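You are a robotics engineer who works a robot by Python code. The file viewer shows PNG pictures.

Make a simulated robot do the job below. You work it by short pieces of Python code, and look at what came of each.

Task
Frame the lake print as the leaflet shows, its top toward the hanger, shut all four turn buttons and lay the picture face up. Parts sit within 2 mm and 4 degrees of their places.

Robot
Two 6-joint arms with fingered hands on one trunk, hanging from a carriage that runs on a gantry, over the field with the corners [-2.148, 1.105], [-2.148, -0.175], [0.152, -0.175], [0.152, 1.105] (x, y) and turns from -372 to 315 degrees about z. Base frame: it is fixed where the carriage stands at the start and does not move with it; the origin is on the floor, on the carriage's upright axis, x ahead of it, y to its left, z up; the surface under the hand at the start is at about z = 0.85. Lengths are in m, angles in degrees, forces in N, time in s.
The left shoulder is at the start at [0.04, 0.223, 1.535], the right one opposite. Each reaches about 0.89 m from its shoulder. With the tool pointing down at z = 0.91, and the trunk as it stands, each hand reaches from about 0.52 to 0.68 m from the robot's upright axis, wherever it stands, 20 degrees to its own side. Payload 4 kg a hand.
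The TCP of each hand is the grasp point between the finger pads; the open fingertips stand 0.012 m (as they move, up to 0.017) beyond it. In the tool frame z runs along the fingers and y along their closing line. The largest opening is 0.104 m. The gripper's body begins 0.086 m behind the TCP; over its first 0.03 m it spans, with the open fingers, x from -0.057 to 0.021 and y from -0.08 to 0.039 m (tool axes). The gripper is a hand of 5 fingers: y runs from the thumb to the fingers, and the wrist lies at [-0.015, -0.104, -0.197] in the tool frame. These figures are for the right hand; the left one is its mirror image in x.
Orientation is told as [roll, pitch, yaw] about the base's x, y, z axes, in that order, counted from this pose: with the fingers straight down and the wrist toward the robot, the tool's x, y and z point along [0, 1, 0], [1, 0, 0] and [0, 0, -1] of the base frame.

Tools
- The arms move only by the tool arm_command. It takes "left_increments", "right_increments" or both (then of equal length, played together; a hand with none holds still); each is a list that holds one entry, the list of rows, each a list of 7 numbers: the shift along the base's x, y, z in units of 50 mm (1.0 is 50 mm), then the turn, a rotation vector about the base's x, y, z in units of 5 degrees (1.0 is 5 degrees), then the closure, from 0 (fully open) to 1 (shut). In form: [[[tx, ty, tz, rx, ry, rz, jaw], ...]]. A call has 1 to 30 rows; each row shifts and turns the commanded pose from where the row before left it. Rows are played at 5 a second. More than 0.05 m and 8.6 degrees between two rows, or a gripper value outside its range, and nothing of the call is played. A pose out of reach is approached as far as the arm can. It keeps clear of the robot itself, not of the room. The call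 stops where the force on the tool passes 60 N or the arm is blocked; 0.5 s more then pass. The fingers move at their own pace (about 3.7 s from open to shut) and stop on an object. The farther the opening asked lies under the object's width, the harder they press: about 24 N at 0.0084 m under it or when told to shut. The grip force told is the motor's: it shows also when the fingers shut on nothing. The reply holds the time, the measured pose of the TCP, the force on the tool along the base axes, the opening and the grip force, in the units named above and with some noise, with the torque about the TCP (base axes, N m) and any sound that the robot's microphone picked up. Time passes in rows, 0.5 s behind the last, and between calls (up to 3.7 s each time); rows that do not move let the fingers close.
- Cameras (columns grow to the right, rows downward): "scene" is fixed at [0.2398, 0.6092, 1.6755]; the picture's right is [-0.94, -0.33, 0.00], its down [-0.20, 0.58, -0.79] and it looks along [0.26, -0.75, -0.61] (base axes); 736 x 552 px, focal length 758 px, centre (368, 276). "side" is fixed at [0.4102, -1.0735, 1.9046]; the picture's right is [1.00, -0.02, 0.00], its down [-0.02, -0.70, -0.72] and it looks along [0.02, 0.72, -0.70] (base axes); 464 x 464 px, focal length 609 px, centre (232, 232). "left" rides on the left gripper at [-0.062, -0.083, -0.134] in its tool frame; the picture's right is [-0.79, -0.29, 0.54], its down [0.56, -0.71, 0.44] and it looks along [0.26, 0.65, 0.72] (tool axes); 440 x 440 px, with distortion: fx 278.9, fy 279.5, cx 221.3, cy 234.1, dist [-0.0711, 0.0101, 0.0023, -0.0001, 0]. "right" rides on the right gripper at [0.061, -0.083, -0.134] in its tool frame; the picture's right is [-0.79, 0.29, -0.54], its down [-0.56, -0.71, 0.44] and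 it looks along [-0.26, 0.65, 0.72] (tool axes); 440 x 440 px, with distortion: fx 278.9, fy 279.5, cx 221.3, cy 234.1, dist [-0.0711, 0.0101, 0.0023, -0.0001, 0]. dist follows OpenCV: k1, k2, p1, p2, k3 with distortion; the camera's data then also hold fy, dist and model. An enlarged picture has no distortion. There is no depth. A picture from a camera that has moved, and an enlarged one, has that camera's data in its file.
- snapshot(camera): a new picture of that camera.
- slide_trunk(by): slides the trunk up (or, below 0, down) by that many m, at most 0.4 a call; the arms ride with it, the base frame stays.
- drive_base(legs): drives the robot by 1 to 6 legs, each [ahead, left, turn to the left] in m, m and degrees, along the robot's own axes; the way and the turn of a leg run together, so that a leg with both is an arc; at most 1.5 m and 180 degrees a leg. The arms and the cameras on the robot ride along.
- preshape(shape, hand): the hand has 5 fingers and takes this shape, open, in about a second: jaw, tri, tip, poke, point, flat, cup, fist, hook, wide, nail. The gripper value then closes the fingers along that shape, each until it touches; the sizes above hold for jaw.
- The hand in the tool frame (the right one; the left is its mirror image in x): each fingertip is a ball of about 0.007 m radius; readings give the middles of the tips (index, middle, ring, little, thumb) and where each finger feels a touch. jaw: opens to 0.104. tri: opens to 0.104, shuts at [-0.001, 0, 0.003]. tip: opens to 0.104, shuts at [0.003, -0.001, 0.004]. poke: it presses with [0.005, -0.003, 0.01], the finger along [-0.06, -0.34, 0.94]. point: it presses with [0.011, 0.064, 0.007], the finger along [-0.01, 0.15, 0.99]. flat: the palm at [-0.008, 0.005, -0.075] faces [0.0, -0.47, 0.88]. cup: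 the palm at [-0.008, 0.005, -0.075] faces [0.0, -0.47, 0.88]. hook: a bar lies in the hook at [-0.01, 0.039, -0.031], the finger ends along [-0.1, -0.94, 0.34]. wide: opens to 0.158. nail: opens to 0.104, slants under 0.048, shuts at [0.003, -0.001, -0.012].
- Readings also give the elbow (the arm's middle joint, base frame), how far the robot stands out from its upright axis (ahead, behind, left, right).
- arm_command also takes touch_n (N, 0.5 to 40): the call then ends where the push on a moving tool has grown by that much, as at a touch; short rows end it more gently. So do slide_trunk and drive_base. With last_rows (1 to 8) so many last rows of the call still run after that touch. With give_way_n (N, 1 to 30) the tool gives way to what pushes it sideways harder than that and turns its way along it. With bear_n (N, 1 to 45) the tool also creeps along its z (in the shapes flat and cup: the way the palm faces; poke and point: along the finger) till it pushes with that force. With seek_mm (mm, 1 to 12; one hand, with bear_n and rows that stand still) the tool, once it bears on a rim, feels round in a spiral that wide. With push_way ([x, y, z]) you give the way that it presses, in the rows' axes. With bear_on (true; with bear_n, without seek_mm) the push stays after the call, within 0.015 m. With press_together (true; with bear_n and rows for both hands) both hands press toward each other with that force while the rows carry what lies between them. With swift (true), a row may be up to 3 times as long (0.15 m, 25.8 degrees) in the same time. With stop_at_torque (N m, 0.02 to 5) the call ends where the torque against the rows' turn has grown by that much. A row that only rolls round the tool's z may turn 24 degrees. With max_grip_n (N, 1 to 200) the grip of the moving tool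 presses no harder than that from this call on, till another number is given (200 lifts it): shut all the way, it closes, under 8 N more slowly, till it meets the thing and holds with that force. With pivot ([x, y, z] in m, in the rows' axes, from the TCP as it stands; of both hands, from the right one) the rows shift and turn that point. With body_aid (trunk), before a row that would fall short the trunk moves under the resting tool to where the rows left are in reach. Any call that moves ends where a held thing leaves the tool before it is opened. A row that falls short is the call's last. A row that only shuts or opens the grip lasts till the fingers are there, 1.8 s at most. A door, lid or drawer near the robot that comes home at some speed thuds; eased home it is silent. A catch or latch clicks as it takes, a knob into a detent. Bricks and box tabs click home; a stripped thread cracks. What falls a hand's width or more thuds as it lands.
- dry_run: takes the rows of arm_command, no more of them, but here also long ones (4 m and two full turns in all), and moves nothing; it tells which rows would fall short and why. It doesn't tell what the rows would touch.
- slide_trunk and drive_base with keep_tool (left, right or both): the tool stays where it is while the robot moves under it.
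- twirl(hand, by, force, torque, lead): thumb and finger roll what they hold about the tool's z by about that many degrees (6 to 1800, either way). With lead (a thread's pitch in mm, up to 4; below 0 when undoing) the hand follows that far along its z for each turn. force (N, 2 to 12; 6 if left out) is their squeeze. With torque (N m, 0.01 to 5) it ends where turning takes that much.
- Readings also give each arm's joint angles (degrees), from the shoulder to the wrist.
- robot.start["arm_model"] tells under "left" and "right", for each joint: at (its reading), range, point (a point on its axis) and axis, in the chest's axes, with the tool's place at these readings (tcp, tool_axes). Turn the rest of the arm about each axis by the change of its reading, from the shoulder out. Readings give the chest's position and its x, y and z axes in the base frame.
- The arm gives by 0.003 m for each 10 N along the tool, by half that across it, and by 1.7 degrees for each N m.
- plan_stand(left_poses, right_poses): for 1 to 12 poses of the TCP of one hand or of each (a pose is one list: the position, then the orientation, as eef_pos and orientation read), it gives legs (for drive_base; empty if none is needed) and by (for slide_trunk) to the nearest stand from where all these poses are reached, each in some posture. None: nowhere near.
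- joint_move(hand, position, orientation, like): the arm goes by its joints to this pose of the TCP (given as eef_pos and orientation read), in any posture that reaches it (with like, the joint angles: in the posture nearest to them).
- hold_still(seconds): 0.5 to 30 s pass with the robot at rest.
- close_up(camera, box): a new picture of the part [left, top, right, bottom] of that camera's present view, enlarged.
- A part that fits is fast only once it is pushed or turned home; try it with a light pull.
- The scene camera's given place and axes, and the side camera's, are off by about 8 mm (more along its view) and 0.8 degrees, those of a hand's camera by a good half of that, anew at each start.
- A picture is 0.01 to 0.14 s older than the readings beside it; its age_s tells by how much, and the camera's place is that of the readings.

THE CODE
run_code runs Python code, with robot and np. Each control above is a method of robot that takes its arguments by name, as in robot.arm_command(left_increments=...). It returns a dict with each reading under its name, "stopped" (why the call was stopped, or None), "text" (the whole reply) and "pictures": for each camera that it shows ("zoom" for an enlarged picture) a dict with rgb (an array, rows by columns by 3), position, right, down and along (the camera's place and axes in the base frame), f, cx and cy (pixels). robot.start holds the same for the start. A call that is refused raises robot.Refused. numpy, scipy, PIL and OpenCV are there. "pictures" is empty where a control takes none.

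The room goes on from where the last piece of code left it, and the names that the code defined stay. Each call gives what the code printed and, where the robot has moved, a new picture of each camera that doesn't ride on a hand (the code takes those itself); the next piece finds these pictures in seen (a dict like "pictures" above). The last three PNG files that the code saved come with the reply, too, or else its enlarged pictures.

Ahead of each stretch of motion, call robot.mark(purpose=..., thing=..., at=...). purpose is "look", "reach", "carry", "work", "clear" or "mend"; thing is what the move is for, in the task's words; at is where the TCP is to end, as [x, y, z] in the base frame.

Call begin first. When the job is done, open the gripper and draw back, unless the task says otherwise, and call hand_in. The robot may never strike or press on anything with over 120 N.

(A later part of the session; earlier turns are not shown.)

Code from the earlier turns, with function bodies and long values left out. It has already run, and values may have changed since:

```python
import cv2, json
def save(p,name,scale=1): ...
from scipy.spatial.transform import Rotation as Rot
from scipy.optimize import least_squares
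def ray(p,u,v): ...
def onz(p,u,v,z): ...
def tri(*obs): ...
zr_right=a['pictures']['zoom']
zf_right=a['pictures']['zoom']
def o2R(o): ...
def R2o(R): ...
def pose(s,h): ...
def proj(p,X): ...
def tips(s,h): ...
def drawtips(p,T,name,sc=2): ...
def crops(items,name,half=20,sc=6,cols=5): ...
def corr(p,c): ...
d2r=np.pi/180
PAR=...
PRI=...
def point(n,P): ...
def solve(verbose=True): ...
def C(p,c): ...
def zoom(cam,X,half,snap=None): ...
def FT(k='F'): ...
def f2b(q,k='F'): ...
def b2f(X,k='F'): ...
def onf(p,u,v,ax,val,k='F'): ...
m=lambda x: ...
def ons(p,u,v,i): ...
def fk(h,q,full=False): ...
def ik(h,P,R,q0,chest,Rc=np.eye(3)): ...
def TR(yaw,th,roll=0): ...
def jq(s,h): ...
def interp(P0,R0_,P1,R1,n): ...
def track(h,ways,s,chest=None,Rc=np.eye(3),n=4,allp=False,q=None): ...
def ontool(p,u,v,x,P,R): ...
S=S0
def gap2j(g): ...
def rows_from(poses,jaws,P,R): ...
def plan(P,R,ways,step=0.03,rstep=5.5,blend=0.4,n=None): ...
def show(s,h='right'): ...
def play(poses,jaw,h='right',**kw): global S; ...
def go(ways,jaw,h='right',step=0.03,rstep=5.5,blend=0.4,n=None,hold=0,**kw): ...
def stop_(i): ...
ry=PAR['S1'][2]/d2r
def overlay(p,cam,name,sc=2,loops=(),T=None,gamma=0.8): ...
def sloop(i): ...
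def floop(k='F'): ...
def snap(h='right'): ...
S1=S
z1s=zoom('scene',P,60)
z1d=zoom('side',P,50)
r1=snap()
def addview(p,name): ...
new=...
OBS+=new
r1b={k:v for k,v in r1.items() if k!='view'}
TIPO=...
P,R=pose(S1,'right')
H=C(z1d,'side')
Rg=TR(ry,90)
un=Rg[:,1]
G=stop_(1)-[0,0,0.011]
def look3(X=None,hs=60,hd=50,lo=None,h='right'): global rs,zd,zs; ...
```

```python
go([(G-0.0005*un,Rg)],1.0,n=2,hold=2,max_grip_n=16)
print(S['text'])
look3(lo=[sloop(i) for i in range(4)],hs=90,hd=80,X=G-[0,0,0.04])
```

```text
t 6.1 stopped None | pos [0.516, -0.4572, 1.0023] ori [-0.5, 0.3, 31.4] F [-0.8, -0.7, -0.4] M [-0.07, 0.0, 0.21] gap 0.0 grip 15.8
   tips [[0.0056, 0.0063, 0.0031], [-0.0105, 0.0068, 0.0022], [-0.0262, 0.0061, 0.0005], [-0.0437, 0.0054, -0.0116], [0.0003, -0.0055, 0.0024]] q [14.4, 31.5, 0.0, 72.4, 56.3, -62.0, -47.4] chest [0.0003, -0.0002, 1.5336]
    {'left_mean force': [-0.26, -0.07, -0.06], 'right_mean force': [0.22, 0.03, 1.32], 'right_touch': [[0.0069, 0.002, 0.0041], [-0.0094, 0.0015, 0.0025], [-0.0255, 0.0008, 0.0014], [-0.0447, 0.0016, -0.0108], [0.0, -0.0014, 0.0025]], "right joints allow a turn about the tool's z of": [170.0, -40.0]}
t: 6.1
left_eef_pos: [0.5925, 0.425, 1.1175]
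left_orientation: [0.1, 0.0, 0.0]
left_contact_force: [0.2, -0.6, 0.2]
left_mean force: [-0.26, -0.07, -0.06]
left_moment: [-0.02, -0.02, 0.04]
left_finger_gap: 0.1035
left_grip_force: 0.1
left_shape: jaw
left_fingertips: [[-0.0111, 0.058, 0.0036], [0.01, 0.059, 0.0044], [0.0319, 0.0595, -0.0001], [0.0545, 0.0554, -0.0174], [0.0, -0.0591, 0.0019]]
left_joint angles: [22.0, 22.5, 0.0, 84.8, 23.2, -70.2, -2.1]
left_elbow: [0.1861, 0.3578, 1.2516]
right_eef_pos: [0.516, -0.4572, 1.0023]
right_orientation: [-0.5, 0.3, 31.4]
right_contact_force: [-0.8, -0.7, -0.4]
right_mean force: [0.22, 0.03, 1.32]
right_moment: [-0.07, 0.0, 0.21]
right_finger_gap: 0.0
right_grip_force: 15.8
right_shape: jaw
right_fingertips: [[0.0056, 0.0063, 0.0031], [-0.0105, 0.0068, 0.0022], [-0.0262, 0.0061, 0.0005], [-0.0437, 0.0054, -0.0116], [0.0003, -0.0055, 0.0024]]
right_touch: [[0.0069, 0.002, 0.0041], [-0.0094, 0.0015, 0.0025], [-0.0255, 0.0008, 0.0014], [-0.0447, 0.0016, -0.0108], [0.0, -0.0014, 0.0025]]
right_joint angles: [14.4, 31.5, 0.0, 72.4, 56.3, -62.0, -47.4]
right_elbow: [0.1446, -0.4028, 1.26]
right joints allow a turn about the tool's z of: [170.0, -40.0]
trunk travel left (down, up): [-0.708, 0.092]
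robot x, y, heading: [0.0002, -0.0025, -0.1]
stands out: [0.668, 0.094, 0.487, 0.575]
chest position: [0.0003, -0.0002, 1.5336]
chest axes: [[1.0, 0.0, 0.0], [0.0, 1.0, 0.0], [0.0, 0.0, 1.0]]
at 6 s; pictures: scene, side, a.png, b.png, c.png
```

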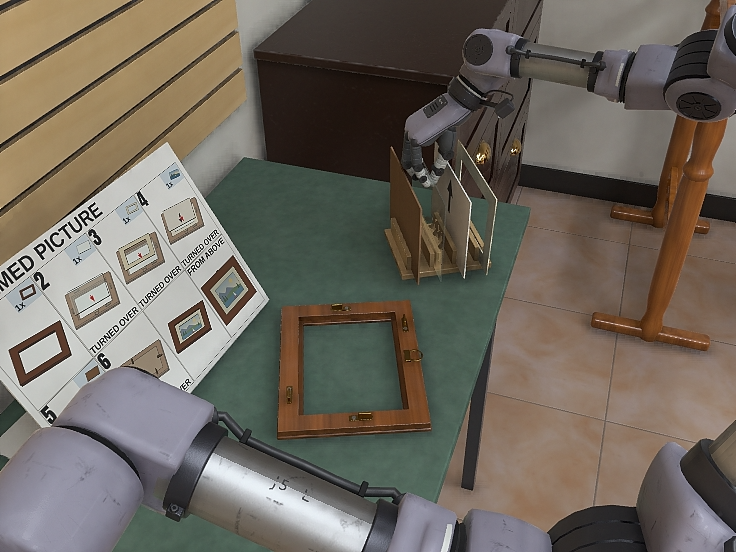

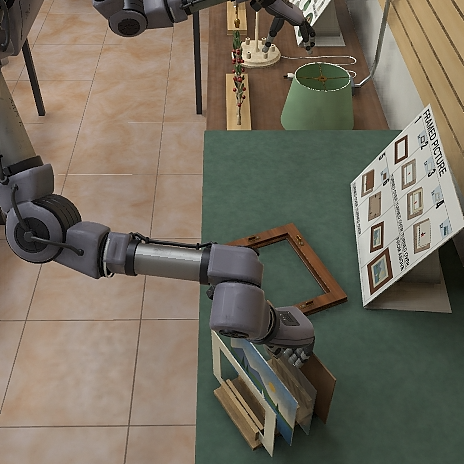

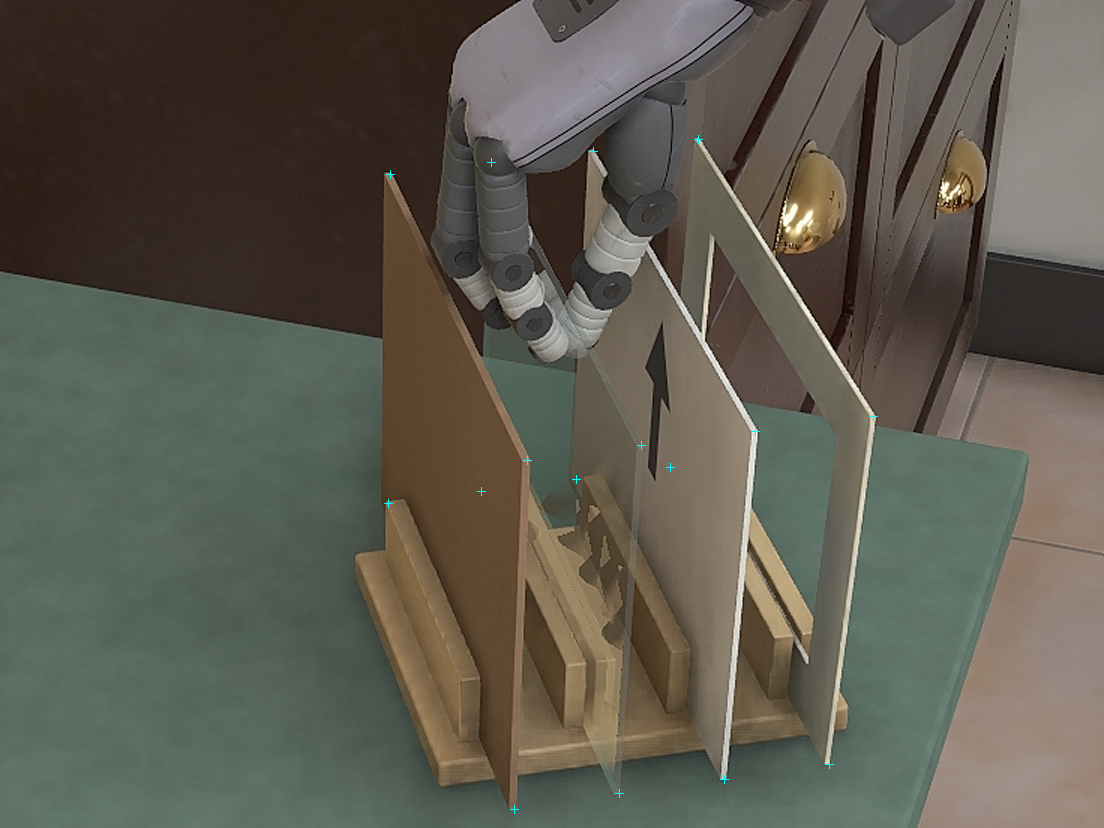

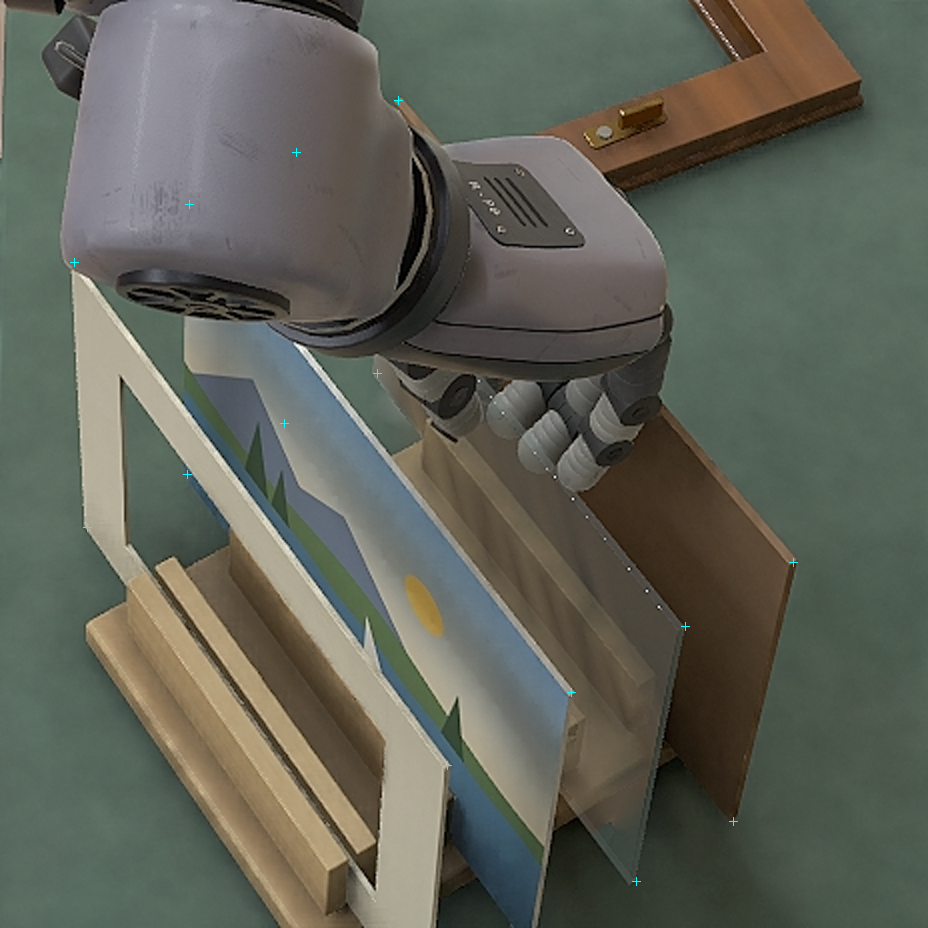

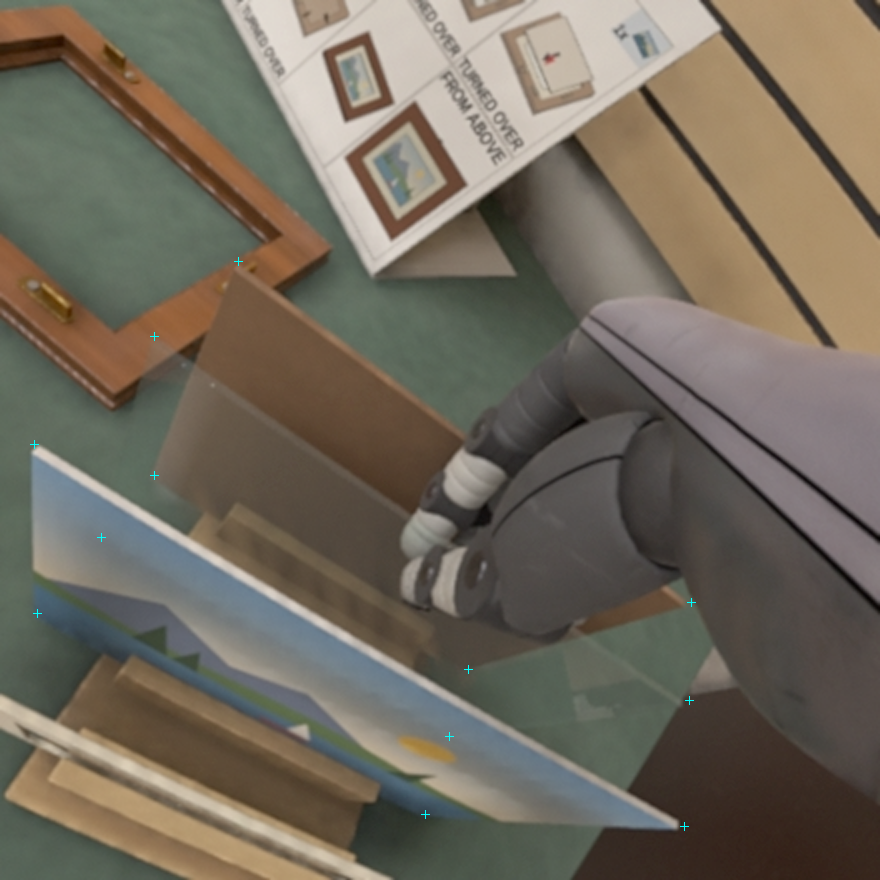

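```python
robot.mark(purpose='carry',thing='glass pane',at=list(f2b([-0.005,0,0.105])))
go([(G+[0,0,0.045],Rg)],1.0,n=6)
look3(hs=90,hd=80,X=G)
```

```text
t 7.7 stopped None | pos [0.5163, -0.4575, 1.0481] ori [0.6, -0.2, 31.2] F [-0.6, 0.3, -2.4] M [-0.01, 0.03, 0.0] gap 0.0 grip 16.4
   tips [[0.0056, 0.0077, 0.0031], [-0.0096, 0.0065, 0.0028], [-0.026, 0.0048, -0.0003], [-0.0434, 0.0034, -0.0124], [0.0001, -0.0048, 0.0025]] q [12.7, 35.4, 0.0, 80.7, 58.3, -65.8, -40.5] chest [0.0002, -0.0002, 1.5336]
    {'right_touch': [[0.007, 0.0026, 0.0038], [-0.0092, 0.0007, 0.0033], [-0.0249, -0.0013, 0.0003], None, [-0.0001, -0.0002, 0.0022]], "right joints allow a turn about the tool's z of": [180.0, -60.0]}
at 8 s; pictures: scene, side, a.png, b.png, c.png
```

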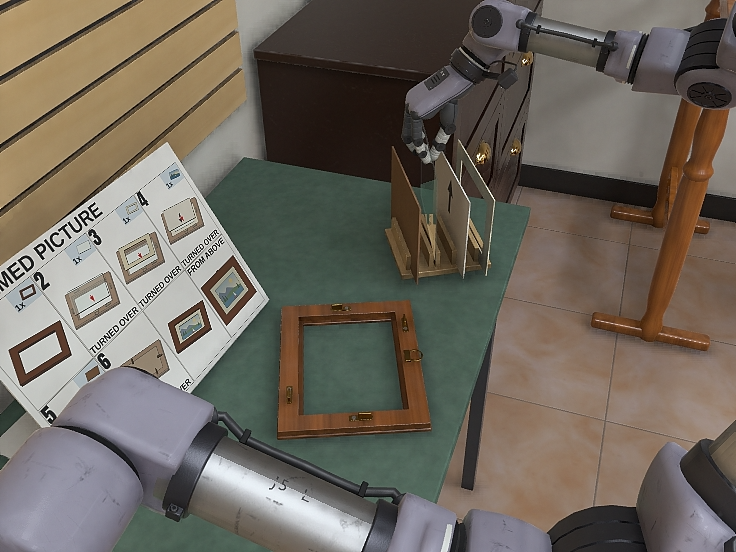

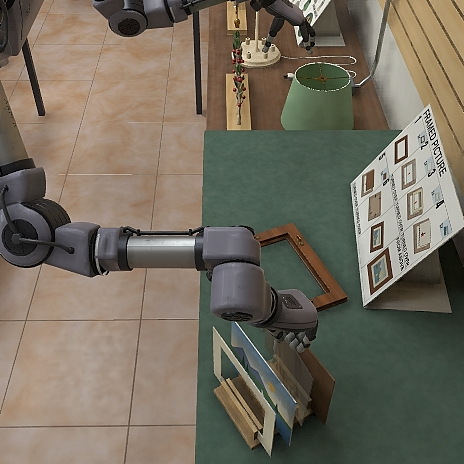

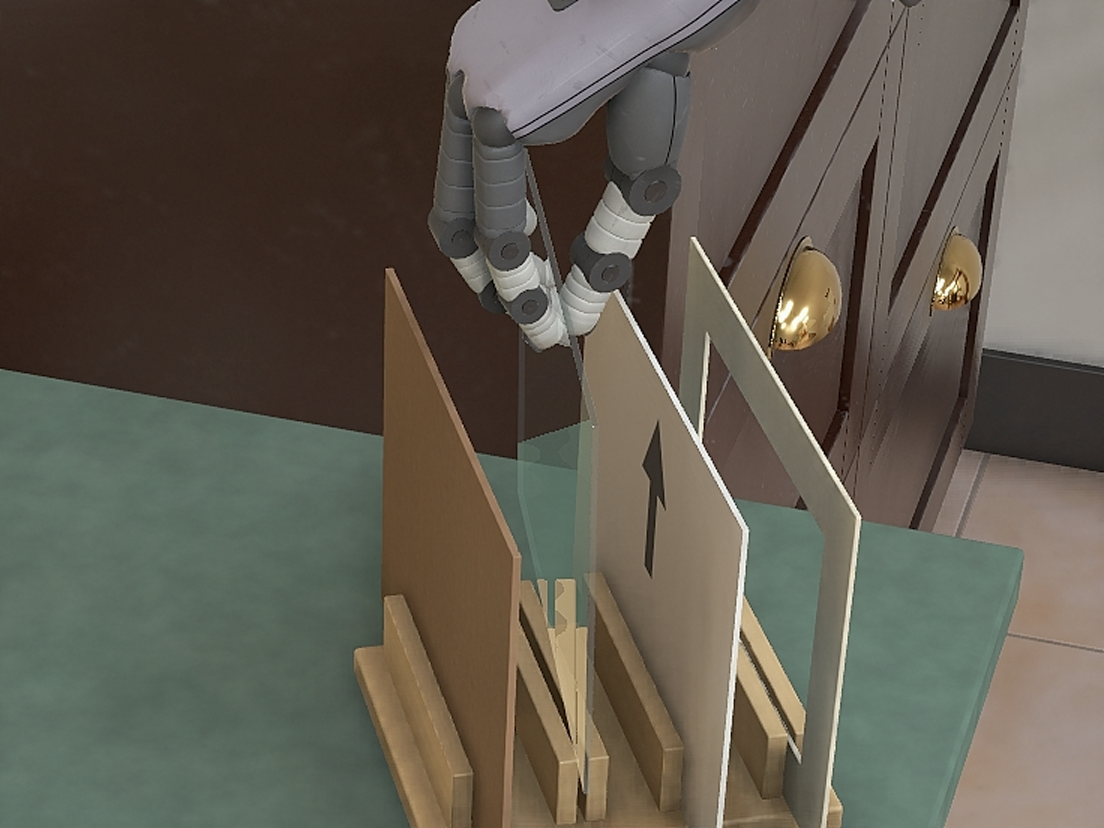

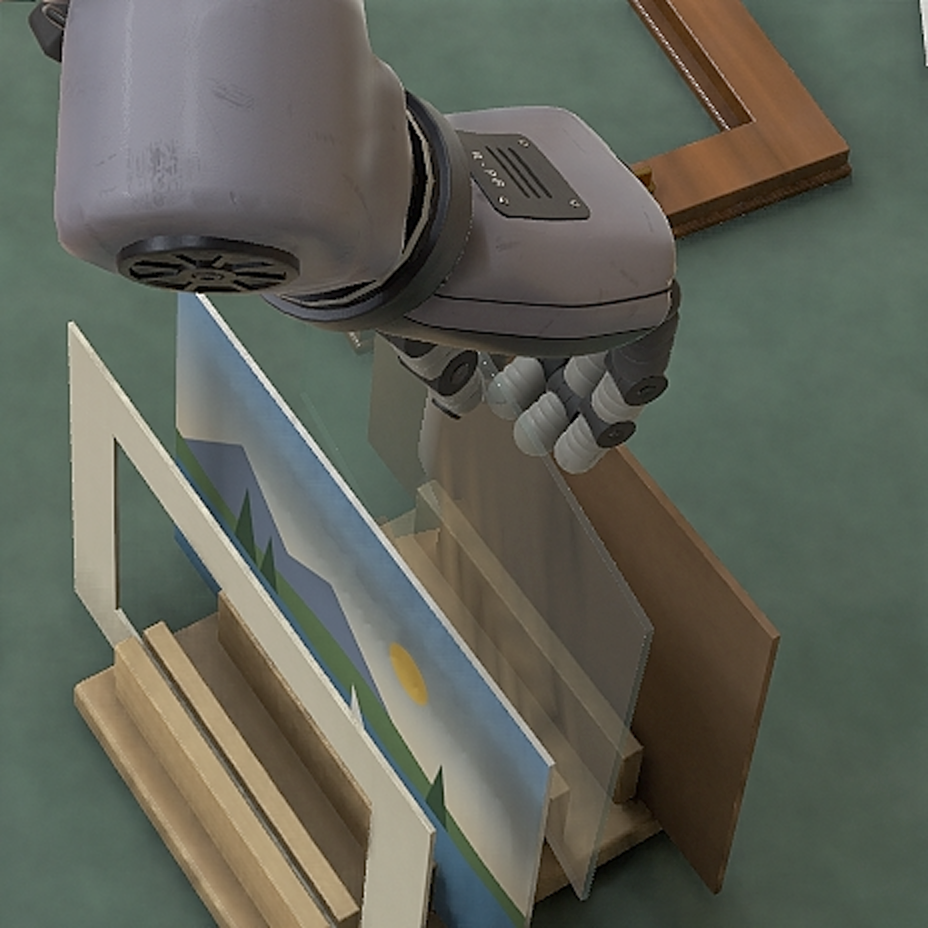

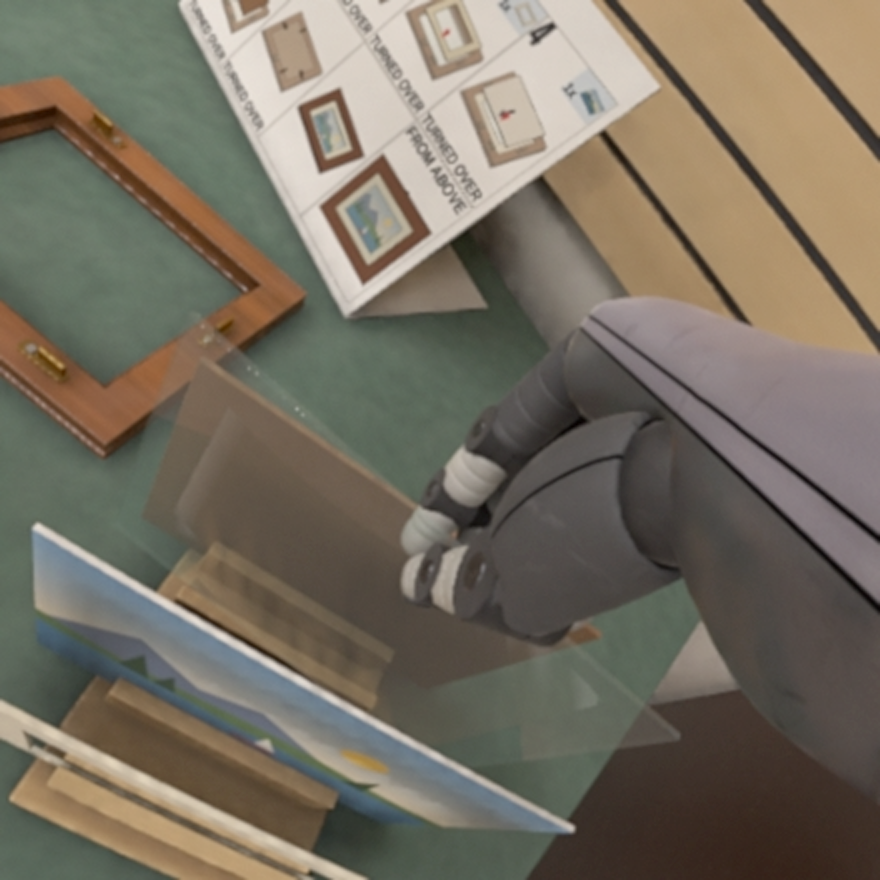

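```python
SW,SH=PAR['Sd'][:2]
CORN={'t+':[SW/2,0,0],'t-':[-SW/2,0,0],'b+':[SW/2,0,SH],'b-':[-SW/2,0,SH]}   # sheet frame: like the tool frame, origin mid top edge
def fitsheet(obs,P0,R0_,prior=None):
    qs=[C(p,c) for n,c,p,u,v in obs]
    def f(x):
        Pp=P0+x[:3];Rr=Rot.from_rotvec(x[3:]).as_matrix()@R0_
        e=[(proj(q,Pp+Rr@np.array(CORN[n]))[0]-[u,v]) for q,(n,c,p,u,v) in zip(qs,obs)]
        return np.r_[np.ravel(e),x[:3]/0.05,x[3:]/0.5,[] if prior is None else prior(Pp,Rr)]
    r=least_squares(f,np.zeros(6),x_scale=0.01)
    print('res',{o[0]+o[1][:2]:np.round(r.fun[2*i:2*i+2],1).tolist() for i,o in enumerate(obs)})
    return P0+r.x[:3],Rot.from_rotvec(r.x[3:]).as_matrix()@R0_
def O(sc=None,sd=None,rt=None):
    o=[]
    for d,c,p,k in [(sc,'scene',zs,1.5),(sd,'side',zd,2),(rt,'right',rs,2)]:
        for n,(u,v) in (d or {}).items(): o.append((n,c,p,(u-(k-1)/2)/k,(v-(k-1)/2)/k))
    return o
def inhand(Ps,Rs_):
    P,R=pose(S,'right');p=(Ps-P)@R;r=R.T@Rs_;print('in hand',m(p),np.round(Rot.from_matrix(r).as_rotvec()/d2r,1));return p,r
def scorn(Ps,Rs_): return [Ps+Rs_@np.array(CORN[k]) for k in ['t+','t-','b-','b+']]
P,R=pose(S,'right')
Ps,Rs_=fitsheet(O({'t+':(594,425),'b+':(587,795),'b-':(522,495)},{'t-':(651,632),'b-':(584,900)},{'t+':(197,314),'t-':(680,737)}),P,R)
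ph,rh=inhand(Ps,Rs_);print(np.array(scorn(Ps,Rs_)),m((np.array(scorn(Ps,Rs_))-G)@Rg))
```

```text
res {'t+sc': [-0.5, 0.3], 'b+sc': [0.1, -0.4], 'b-sc': [0.4, 1.3], 't-si': [0.1, 0.2], 'b-si': [0.7, 0.5], 't+ri': [-1.1, -0.7], 't-ri': [1.5, 0.3]}
in hand [ -0.7   2.7 -11.5] [1.7 0.4 8.5]
[[ 0.48   -0.3637  1.0612]
 [ 0.5579 -0.5498  1.0579]
 [ 0.553  -0.5492  0.9067]
 [ 0.4751 -0.3631  0.91  ]] [[  99.    16.7  -57.9]
 [-100.5  -13.1  -54.6]
 [ -97.4  -17.    96.7]
 [ 102.1   12.8   93.4]]
at 8 s; pictures: none, as the robot has not moved
```

```python
fy=PAR['F'][2]/d2r
def tool_for(bottom,Rsheet,ph,rh):
    Rt=Rsheet@rh.T; top=np.array(bottom)-Rsheet@np.array([0,0,SH]); return top-Rt@ph,Rt
Pt,Rt=tool_for(f2b([0.072,0,0.032]),TR(fy,55),ph,rh);print(Pt,R2o(Rt))
up=G+[0,0,0.175]
mid=interp(up,Rg,Pt,Rt,5)[1];midP=mid[0].copy();midP[2]=1.165
ways=[(up,Rg),(midP,mid[1]),(Pt,Rt)]
ps=plan(*pose(S,'right'),ways,0.03,5);print(len(ps))
for p,r_ in ps[3:12]:
    c=np.array(scorn(p+r_@ph,r_@rh))[2:];print(m((c-stop_(0))@Rg).tolist())
play(ps,1.0)
look3(hs=90,hd=80,X=f2b([0.03,0,0.06]),lo=[floop(),scorn(pose(S,'right')[0]+pose(S,'right')[1]@ph,pose(S,'right')[1]@rh)])
```

```text
[ 0.5345 -0.1474  1.0126] [ -6.5954 -36.2351  33.6026]
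19
[[-98.5, -56.5, 19.6], [101.1, -26.7, 17.8]]
[[-98.2, -55.8, -8.9], [101.3, -26.0, -10.2]]
[[-86.6, -42.9, -21.4], [112.9, -13.2, -22.5]]
[[-64.4, -18.6, -19.4], [135.2, 11.0, -20.4]]
[[-41.7, 6.2, -17.2], [157.9, 35.6, -18.1]]
[[-19.1, 30.8, -15.4], [180.6, 60.2, -16.3]]
[[2.0, 53.7, -9.2], [201.7, 82.9, -10.0]]
[[20.0, 73.0, 6.3], [219.7, 102.2, 5.7]]
[[37.7, 91.9, 22.7], [237.3, 121.0, 22.1]]
t 12.0 stopped None | pos [0.5348, -0.1484, 1.0149] ori [-7.0, -36.2, 33.5] F [0.9, -0.3, -1.8] M [-0.02, 0.03, -0.01] gap 0.0 grip 16.0
   tips [[0.0056, 0.0077, 0.0031], [-0.0104, 0.0063, 0.0041], [-0.0261, 0.0027, 0.0003], [-0.0434, 0.0034, -0.0124], [0.001, -0.0056, 0.003]] q [-3.2, -1.0, 0.0, 94.1, 55.3, -32.4, -66.1] chest [0.0002, -0.0003, 1.5336]
    {'right_touch': [[0.0065, 0.0044, 0.0032], [-0.0088, 0.0013, 0.0026], [-0.0257, -0.0016, -0.0008], None, [0.0001, 0.0001, 0.0038]], "right joints allow a turn about the tool's z of": [30.0, -140.0]}
at 12 s; pictures: scene, side, a.png, b.png, c.png
```

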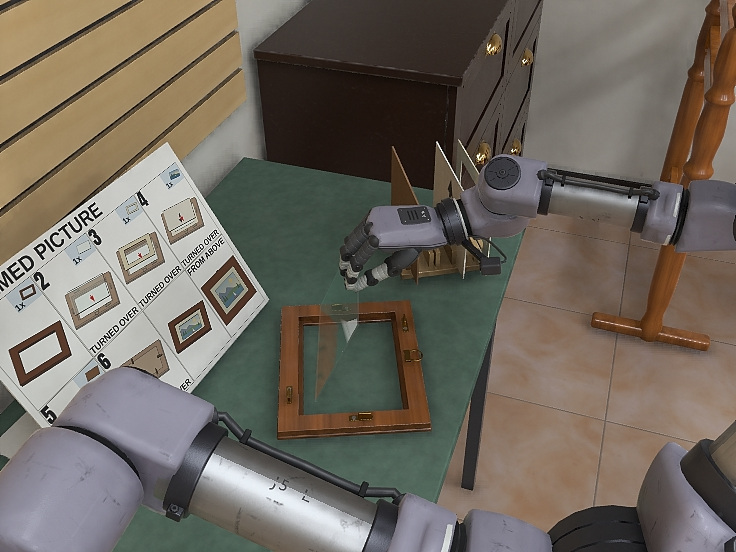

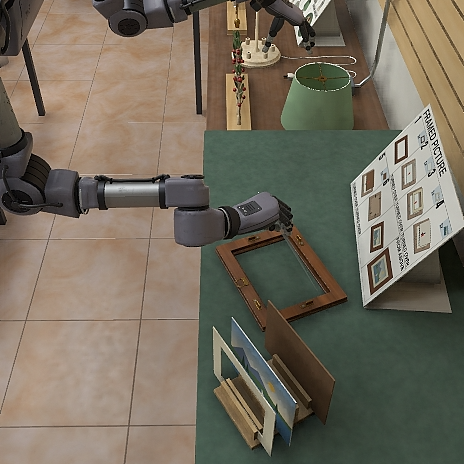

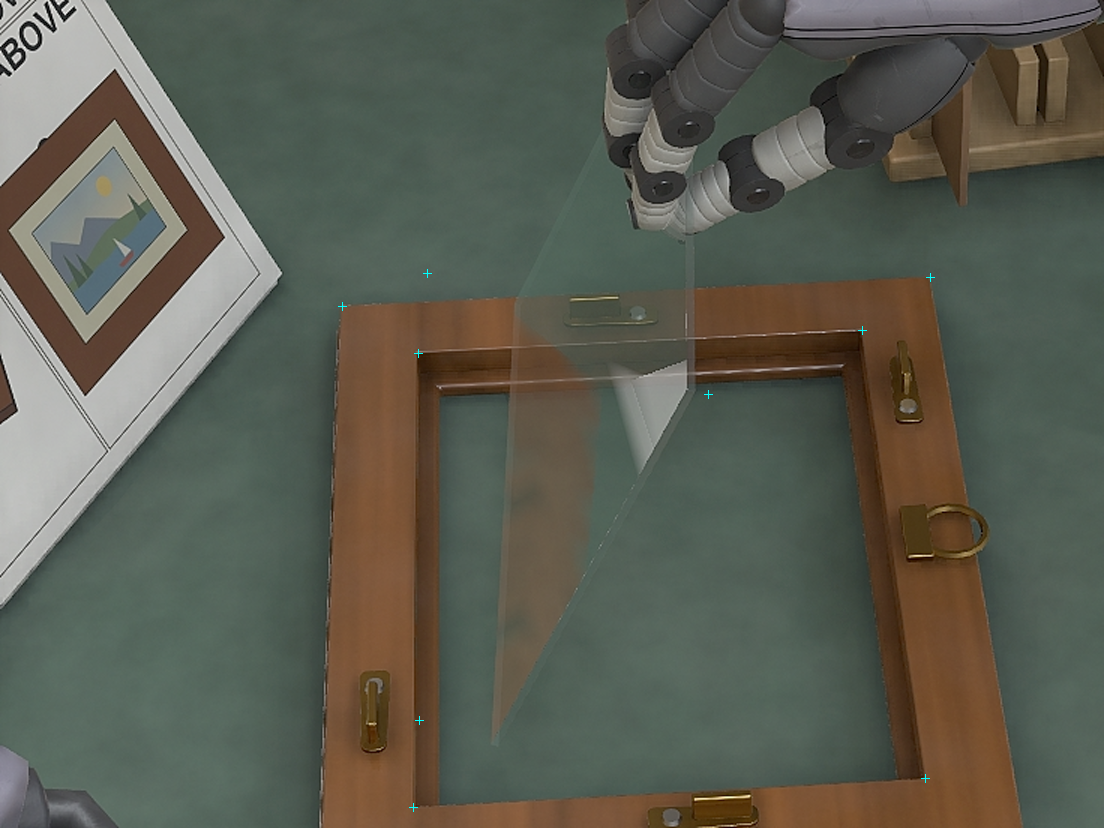

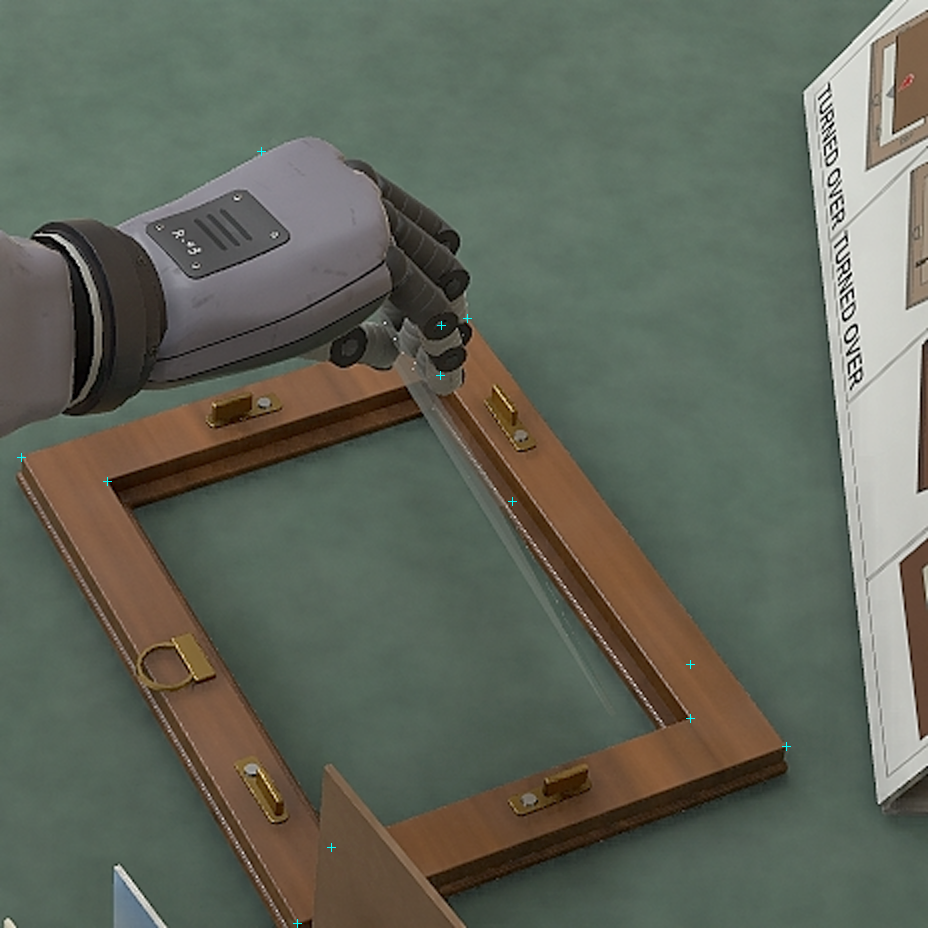

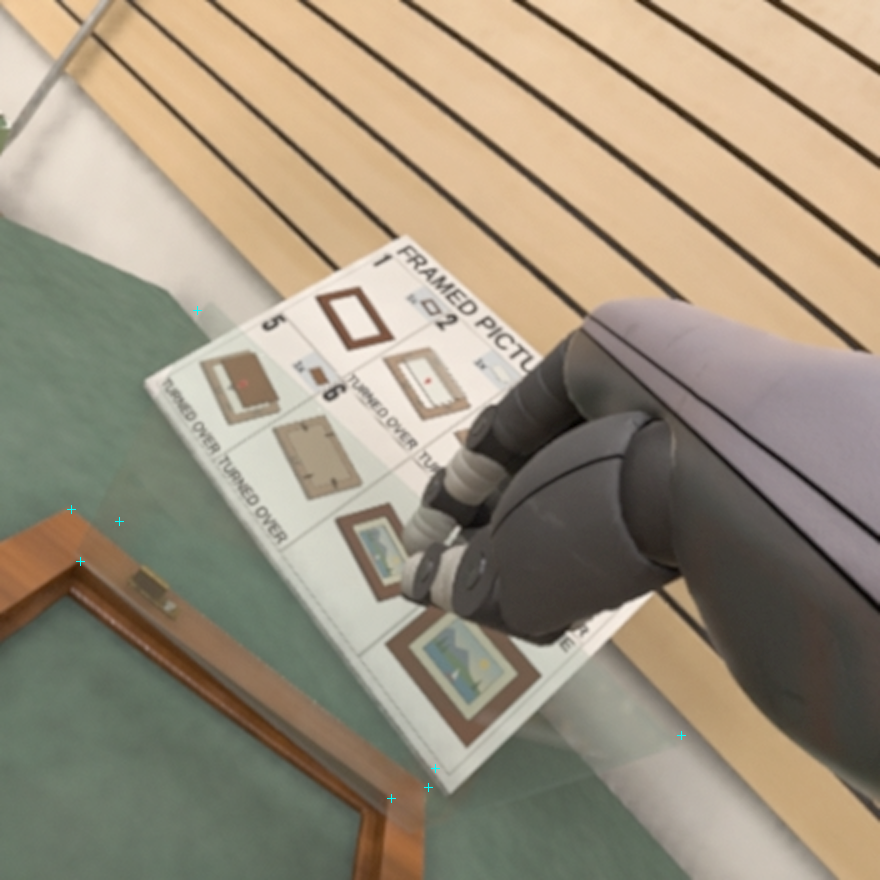

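```python
addview(rs,'v2');r2=rs
new=[(n,'right',rs,(u-.5)/2,(v-.5)/2) for n,u,v in [('Fo++',70,510),('Fi++',79,562),('Fi+-',391,799),('Fo+-',428,788)]]
OBS+=new
ob=O({'t+':(691,392),'b+':(495,744),'b-':(517,297)},{'b-':(614,717)},{'t+':(213,301),'t-':(690,741)})
def crops(items,name,half=20,sc=6,cols=5):
    tiles=[]
    for lab,p,u,v in items:
        M=np.array([[sc,0,sc*(half-u)],[0,sc,sc*(half-v)]],float)
        t=cv2.warpAffine(p['rgb'],M,(2*half*sc,2*half*sc),flags=cv2.INTER_CUBIC,borderMode=cv2.BORDER_REPLICATE).astype(float)
        mu=t.mean((0,1));t=np.clip((t-mu)*min(6,45/(t-mu).std())+128+(mu-mu.mean()),0,255).astype(np.uint8)
        c=half*sc
        for d in [(1,0),(-1,0),(0,1),(0,-1)]:
            cv2.line(t,(c+d[0]*4,c+d[1]*4),(c+d[0]*12,c+d[1]*12),(255,0,0),1)
        cv2.putText(t,f'{lab} {u:.1f},{v:.1f}',(2,14),0,0.45,(255,255,0),1)
        cv2.rectangle(t,(0,0),(2*c-1,2*c-1),(0,0,0),1)
        tiles.append(t)
    while len(tiles)%cols: tiles.append(np.zeros_like(tiles[0]))
    save(np.vstack([np.hstack(tiles[i:i+cols]) for i in range(0,len(tiles),cols)]),name)
crops([(n+c[:2],p,u,v) for n,c,p,u,v in ob+new],'c.png',half=16,sc=7,cols=5)
solve(False);print(PAR['F'],PAR['Fd'],PAR['Sd'])
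P,R=pose(S,'right')
Ps,Rs_=fitsheet(ob,P+R@ph,R@rh);ph,rh=inhand(Ps,Rs_)
def report(Ps,Rs_,k='F'):
    print('corners t+ t- b- b+',m(b2f(np.array(scorn(Ps,Rs_)),k)).tolist(),'beta',round(np.arcsin(-Rs_[2,2])/d2r,1))
report(Ps,Rs_)
```

```text
tip right right 4 [ 0.366  -1.5686]
cost 39.52656711138863 n 143
[ 0.5439 -0.1437  0.4025] [0.8671 0.2067 0.2577 0.1533 0.2048] [0.2018 0.1513 0.8626]
res {'t+sc': [-1.0, -1.7], 'b+sc': [0.2, -1.5], 'b-sc': [1.2, 0.6], 'b-si': [1.0, -1.4], 't+ri': [-2.9, 1.1], 't-ri': [-1.3, -0.2]}
in hand [ -0.2   4.1 -12.3] [13.3  0.4 10.8]
corners t+ t- b- b+ [[-9.3, 100.5, 160.2], [-19.4, -101.1, 160.0], [40.9, -103.9, 21.2], [50.9, 97.6, 21.4]] beta 66.5
at 12 s; pictures: c.png
```

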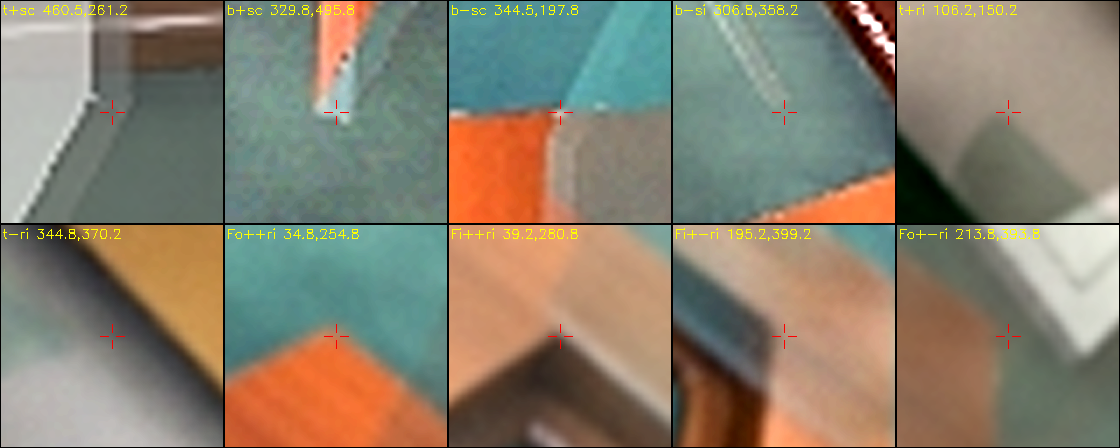

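```python
OBS=[o for o in OBS if o[2] is not r2]+[('Fo++','right',r2,34.3,253.3),('Fi++','right',r2,39.0,280.3),('Fi+-','right',r2,193.7,397.5),('Fo+-','right',r2,212.2,392.5)]
solve(False);print(PAR['F'],PAR['Fd'],PAR['Sd'],PAR['v2'])
ob=[('t+','scene',zs,460.3,260),('b+','scene',zs,329.5,496.3),('b-','scene',zs,344.5,199),('b-','side',zd,307,358.5),('t+','right',rs,103.8,150.5),('t-','right',rs,344,370)]
P,R=pose(S,'right');Ps,Rs_=fitsheet(ob,P+R@ph,R@rh);ph,rh=inhand(Ps,Rs_);report(Ps,Rs_)
Pt,Rt=tool_for(f2b([0.0725,0,0.004]),TR(fy,66),ph,rh)
go([(Pt,Rt)],1.0,n=5)
def held():
    P,R=pose(S,'right');return P+R@ph,R@rh
look3(hs=70,hd=70,X=f2b([0.05,0,0.0]),lo=[floop(),scorn(*held())])
def cornercrops(Ps,Rs_,name='d.png',cams=('scene','side','right'),half=16):
    it=[]
    for c,p in [('scene',zs),('side',zd),('right',rs)]:
        if c not in cams: continue
        for n in CORN:
            u,v=proj(C(p,c),Ps+Rs_@np.array(CORN[n]))[0]
            if 0<u<p['rgb'].shape[1] and 0<v<p['rgb'].shape[0]: it.append((n+c[:2],p,round(u),round(v)))
    crops(it,name,half=half,sc=7,cols=5)
cornercrops(*held(),'b.png')
```

```text
tip right right 4 [ 0.3269 -1.742 ]
cost 41.96590343018472 n 143
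[ 0.5439 -0.1431  0.4029] [0.8671 0.2071 0.2581 0.1536 0.205 ] [0.2021 0.1516 0.8628] [ 0.0001  0.     -0.     -0.0005  0.0007 -0.0003]
res {'t+sc': [-0.3, -0.4], 'b+sc': [0.4, -2.4], 'b-sc': [1.3, 0.1], 'b-si': [0.6, -1.6], 't+ri': [-1.1, 0.9], 't-ri': [-3.0, -0.3]}
in hand [  0.    4.  -12.2] [13.2  0.4 10.9]
corners t+ t- b- b+ [[-9.5, 100.3, 160.2], [-19.7, -101.2, 159.6], [40.9, -103.9, 21.0], [51.1, 97.6, 21.6]] beta 66.4
t 13.5 stopped None | pos [0.5596, -0.1361, 0.9954] ori [-7.3, -36.6, 36.6] F [0.8, 0.0, -3.0] M [-0.02, 0.05, -0.02] gap 0.0 grip 16.1
   tips [[0.0056, 0.0077, 0.0031], [-0.0104, 0.0063, 0.0041], [-0.0261, 0.0027, 0.0003], [-0.0434, 0.0034, -0.0124], [0.0002, -0.0044, 0.0028]] q [2.6, -0.2, 0.0, 84.8, 63.6, -32.8, -75.0] chest [0.0002, -0.0002, 1.5336]
    {'right_touch': [[0.0066, 0.0042, 0.0034], [-0.0099, 0.0014, 0.0022], [-0.0245, -0.0023, -0.0013], None, [-0.0011, 0.0, 0.0036]], "right joints allow a turn about the tool's z of": [30.0, -130.0]}
at 13 s; pictures: scene, side, a.png, c.png, b.png
```

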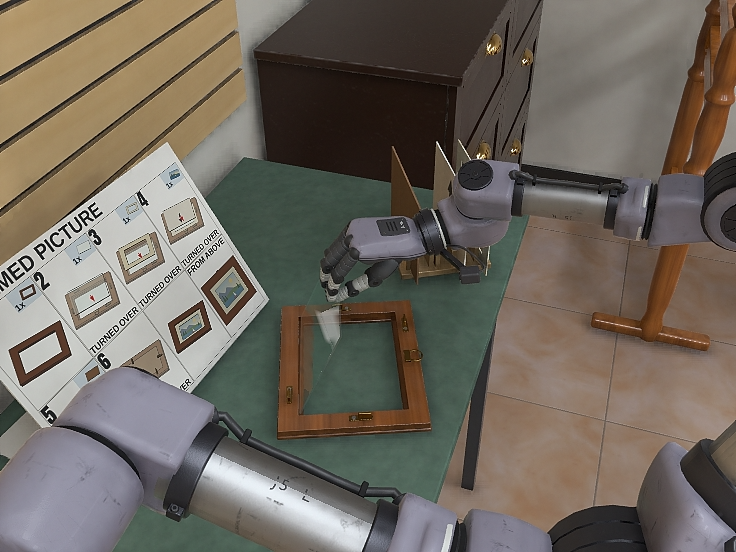

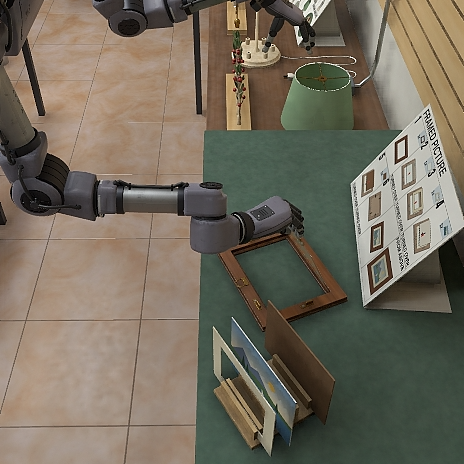

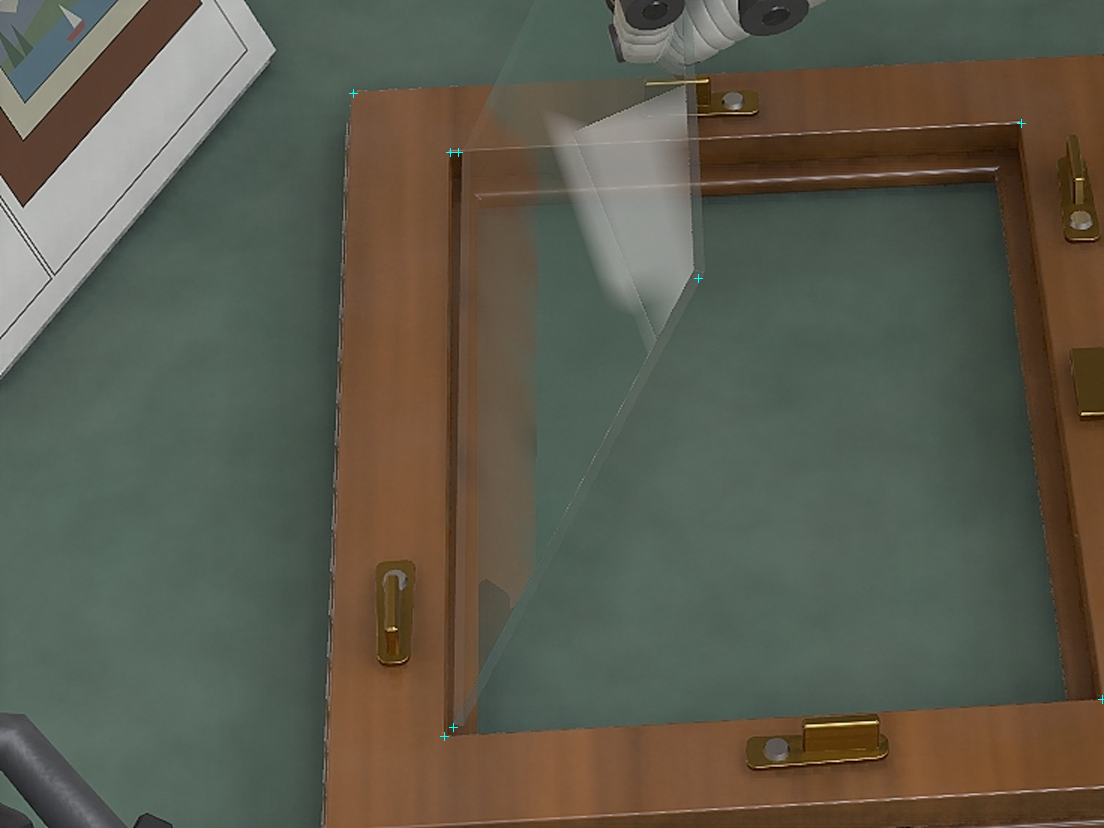

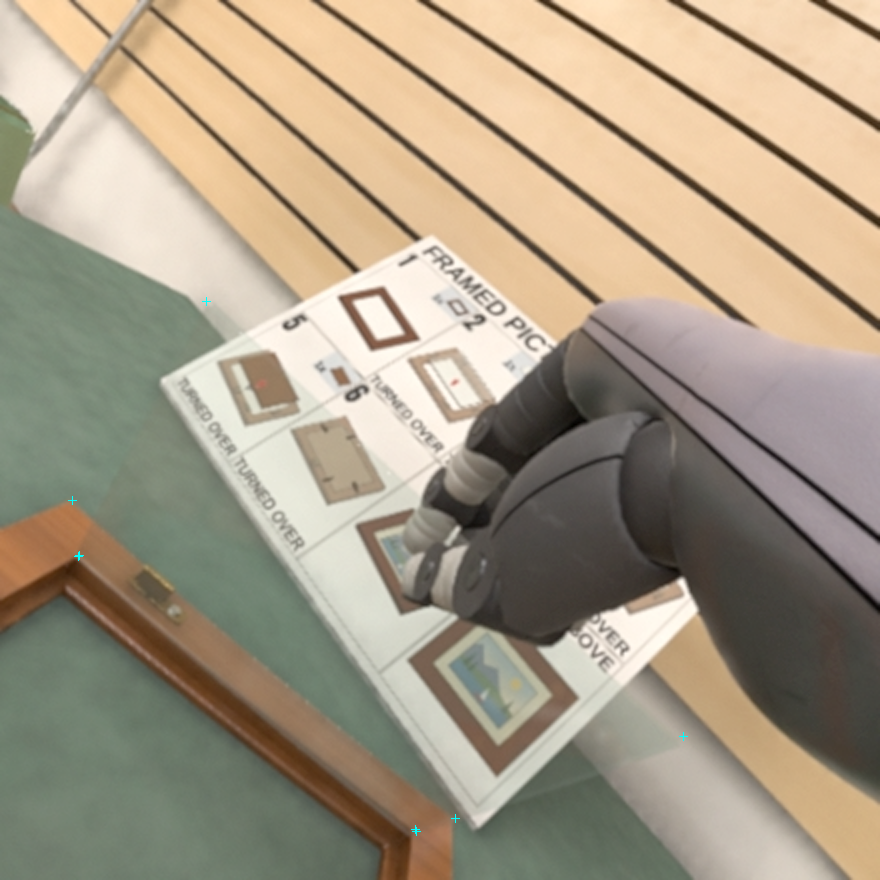

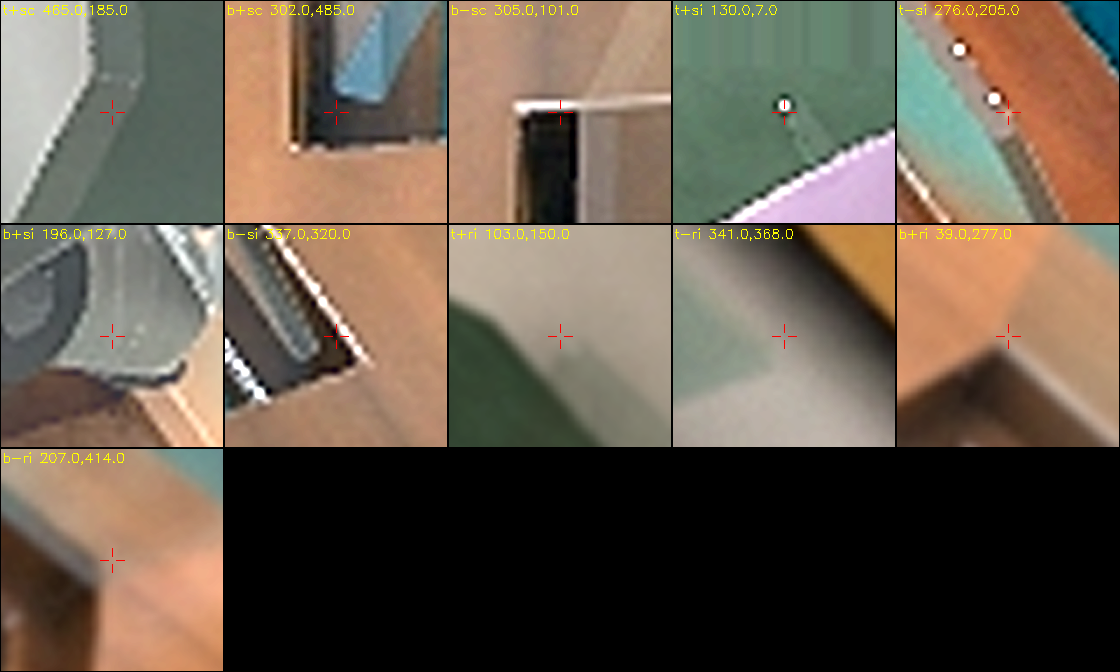

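```python
ob=[('t+','scene',zs,466,180),('b+','scene',zs,305,483),('b-','scene',zs,310.5,100.5),('b-','side',zd,333,323.3),('t+','side',zd,130,6),('t-','side',zd,275.5,208.5),('t+','right',rs,103.8,150.5),('t-','right',rs,341,371)]
Ps,Rs_=fitsheet(ob,*held());ph,rh=inhand(Ps,Rs_);report(Ps,Rs_)
print(m(b2f(tri((C(zs,'scene'),310.5,100.5),(C(zd,'side'),333,323.3))[0])),m(b2f(tri((C(zs,'scene'),299,100.5),(C(zd,'side'),341,323.7))[0])))
print(m(onf(C(zs,'scene'),305,483,2,0.003)),m(onf(C(zs,'scene'),296,490.5,2,0.0)))
```

```text
res {'t+sc': [-0.0, 0.9], 'b+sc': [0.2, -0.6], 'b-sc': [0.3, 1.3], 'b-si': [0.9, -0.8], 't+si': [0.2, 1.3], 't-si': [-0.5, -0.7], 't+ri': [1.2, -0.1], 't-ri': [1.4, -0.1]}
in hand [ -1.    3.3 -12.8] [13.5  0.7 11.3]
corners t+ t- b- b+ [[12.6, 100.7, 141.3], [11.6, -101.1, 139.8], [72.4, -100.4, 1.2], [73.4, 101.4, 2.7]] beta 66.3
[  72.  -100.8    1.3] [  77.  -102.6    0.2]
[ 73.5 101.9   3. ] [ 76.8 102.4   0. ]
at 13 s; pictures: none, as the robot has not moved
```

```python
Pt,Rt=tool_for(f2b([0.0733,0,-0.009]),TR(fy,64),ph,rh)
go([(Pt,Rt)],1.0,n=5,hold=2,touch_n=4)
print(m((pose(S,'right')[0]-Pt)@FT()[1]))
look3(hs=70,hd=70,X=f2b([0.05,0,0.0]),lo=[floop(),scorn(*held())])
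cornercrops(*held(),'c.png',cams=('scene','side'))
```

```text
t 15.1 stopped stopped in row 5 (right hand): the force on the tool changed by as much as was asked; the commanded pose now lies on the row's line, as far along as the tool got | pos [0.5558, -0.139, 0.9872] ori [-8.0, -38.7, 37.4] F [-2.1, -1.6, 1.5] M [0.02, 0.04, -0.01] gap 0.0 grip 15.8
   tips [[0.0056, 0.0093, 0.004], [-0.0104, 0.0063, 0.0041], [-0.0261, 0.0027, 0.0003], [-0.0434, 0.0034, -0.0124], [0.0014, -0.0056, 0.0037]] q [2.5, 1.4, 0.0, 82.4, 73.0, -31.7, -83.3] chest [0.0002, -0.0002, 1.5336]
    {'right_touch': [[0.0067, 0.0055, 0.0033], [-0.009, 0.0004, 0.0028], [-0.0245, -0.001, -0.0005], None, [-0.0008, -0.0001, 0.0036]], "right joints allow a turn about the tool's z of": [30.0, -130.0], 'stopped in row 5 (right hand)': "the force on the tool changed by as much as was asked; the commanded pose now lies on the row's line, as far along as the tool got"}
[ 0.  -1.4  5.1]
at 15 s; pictures: scene, side, a.png, b.png, c.png
```

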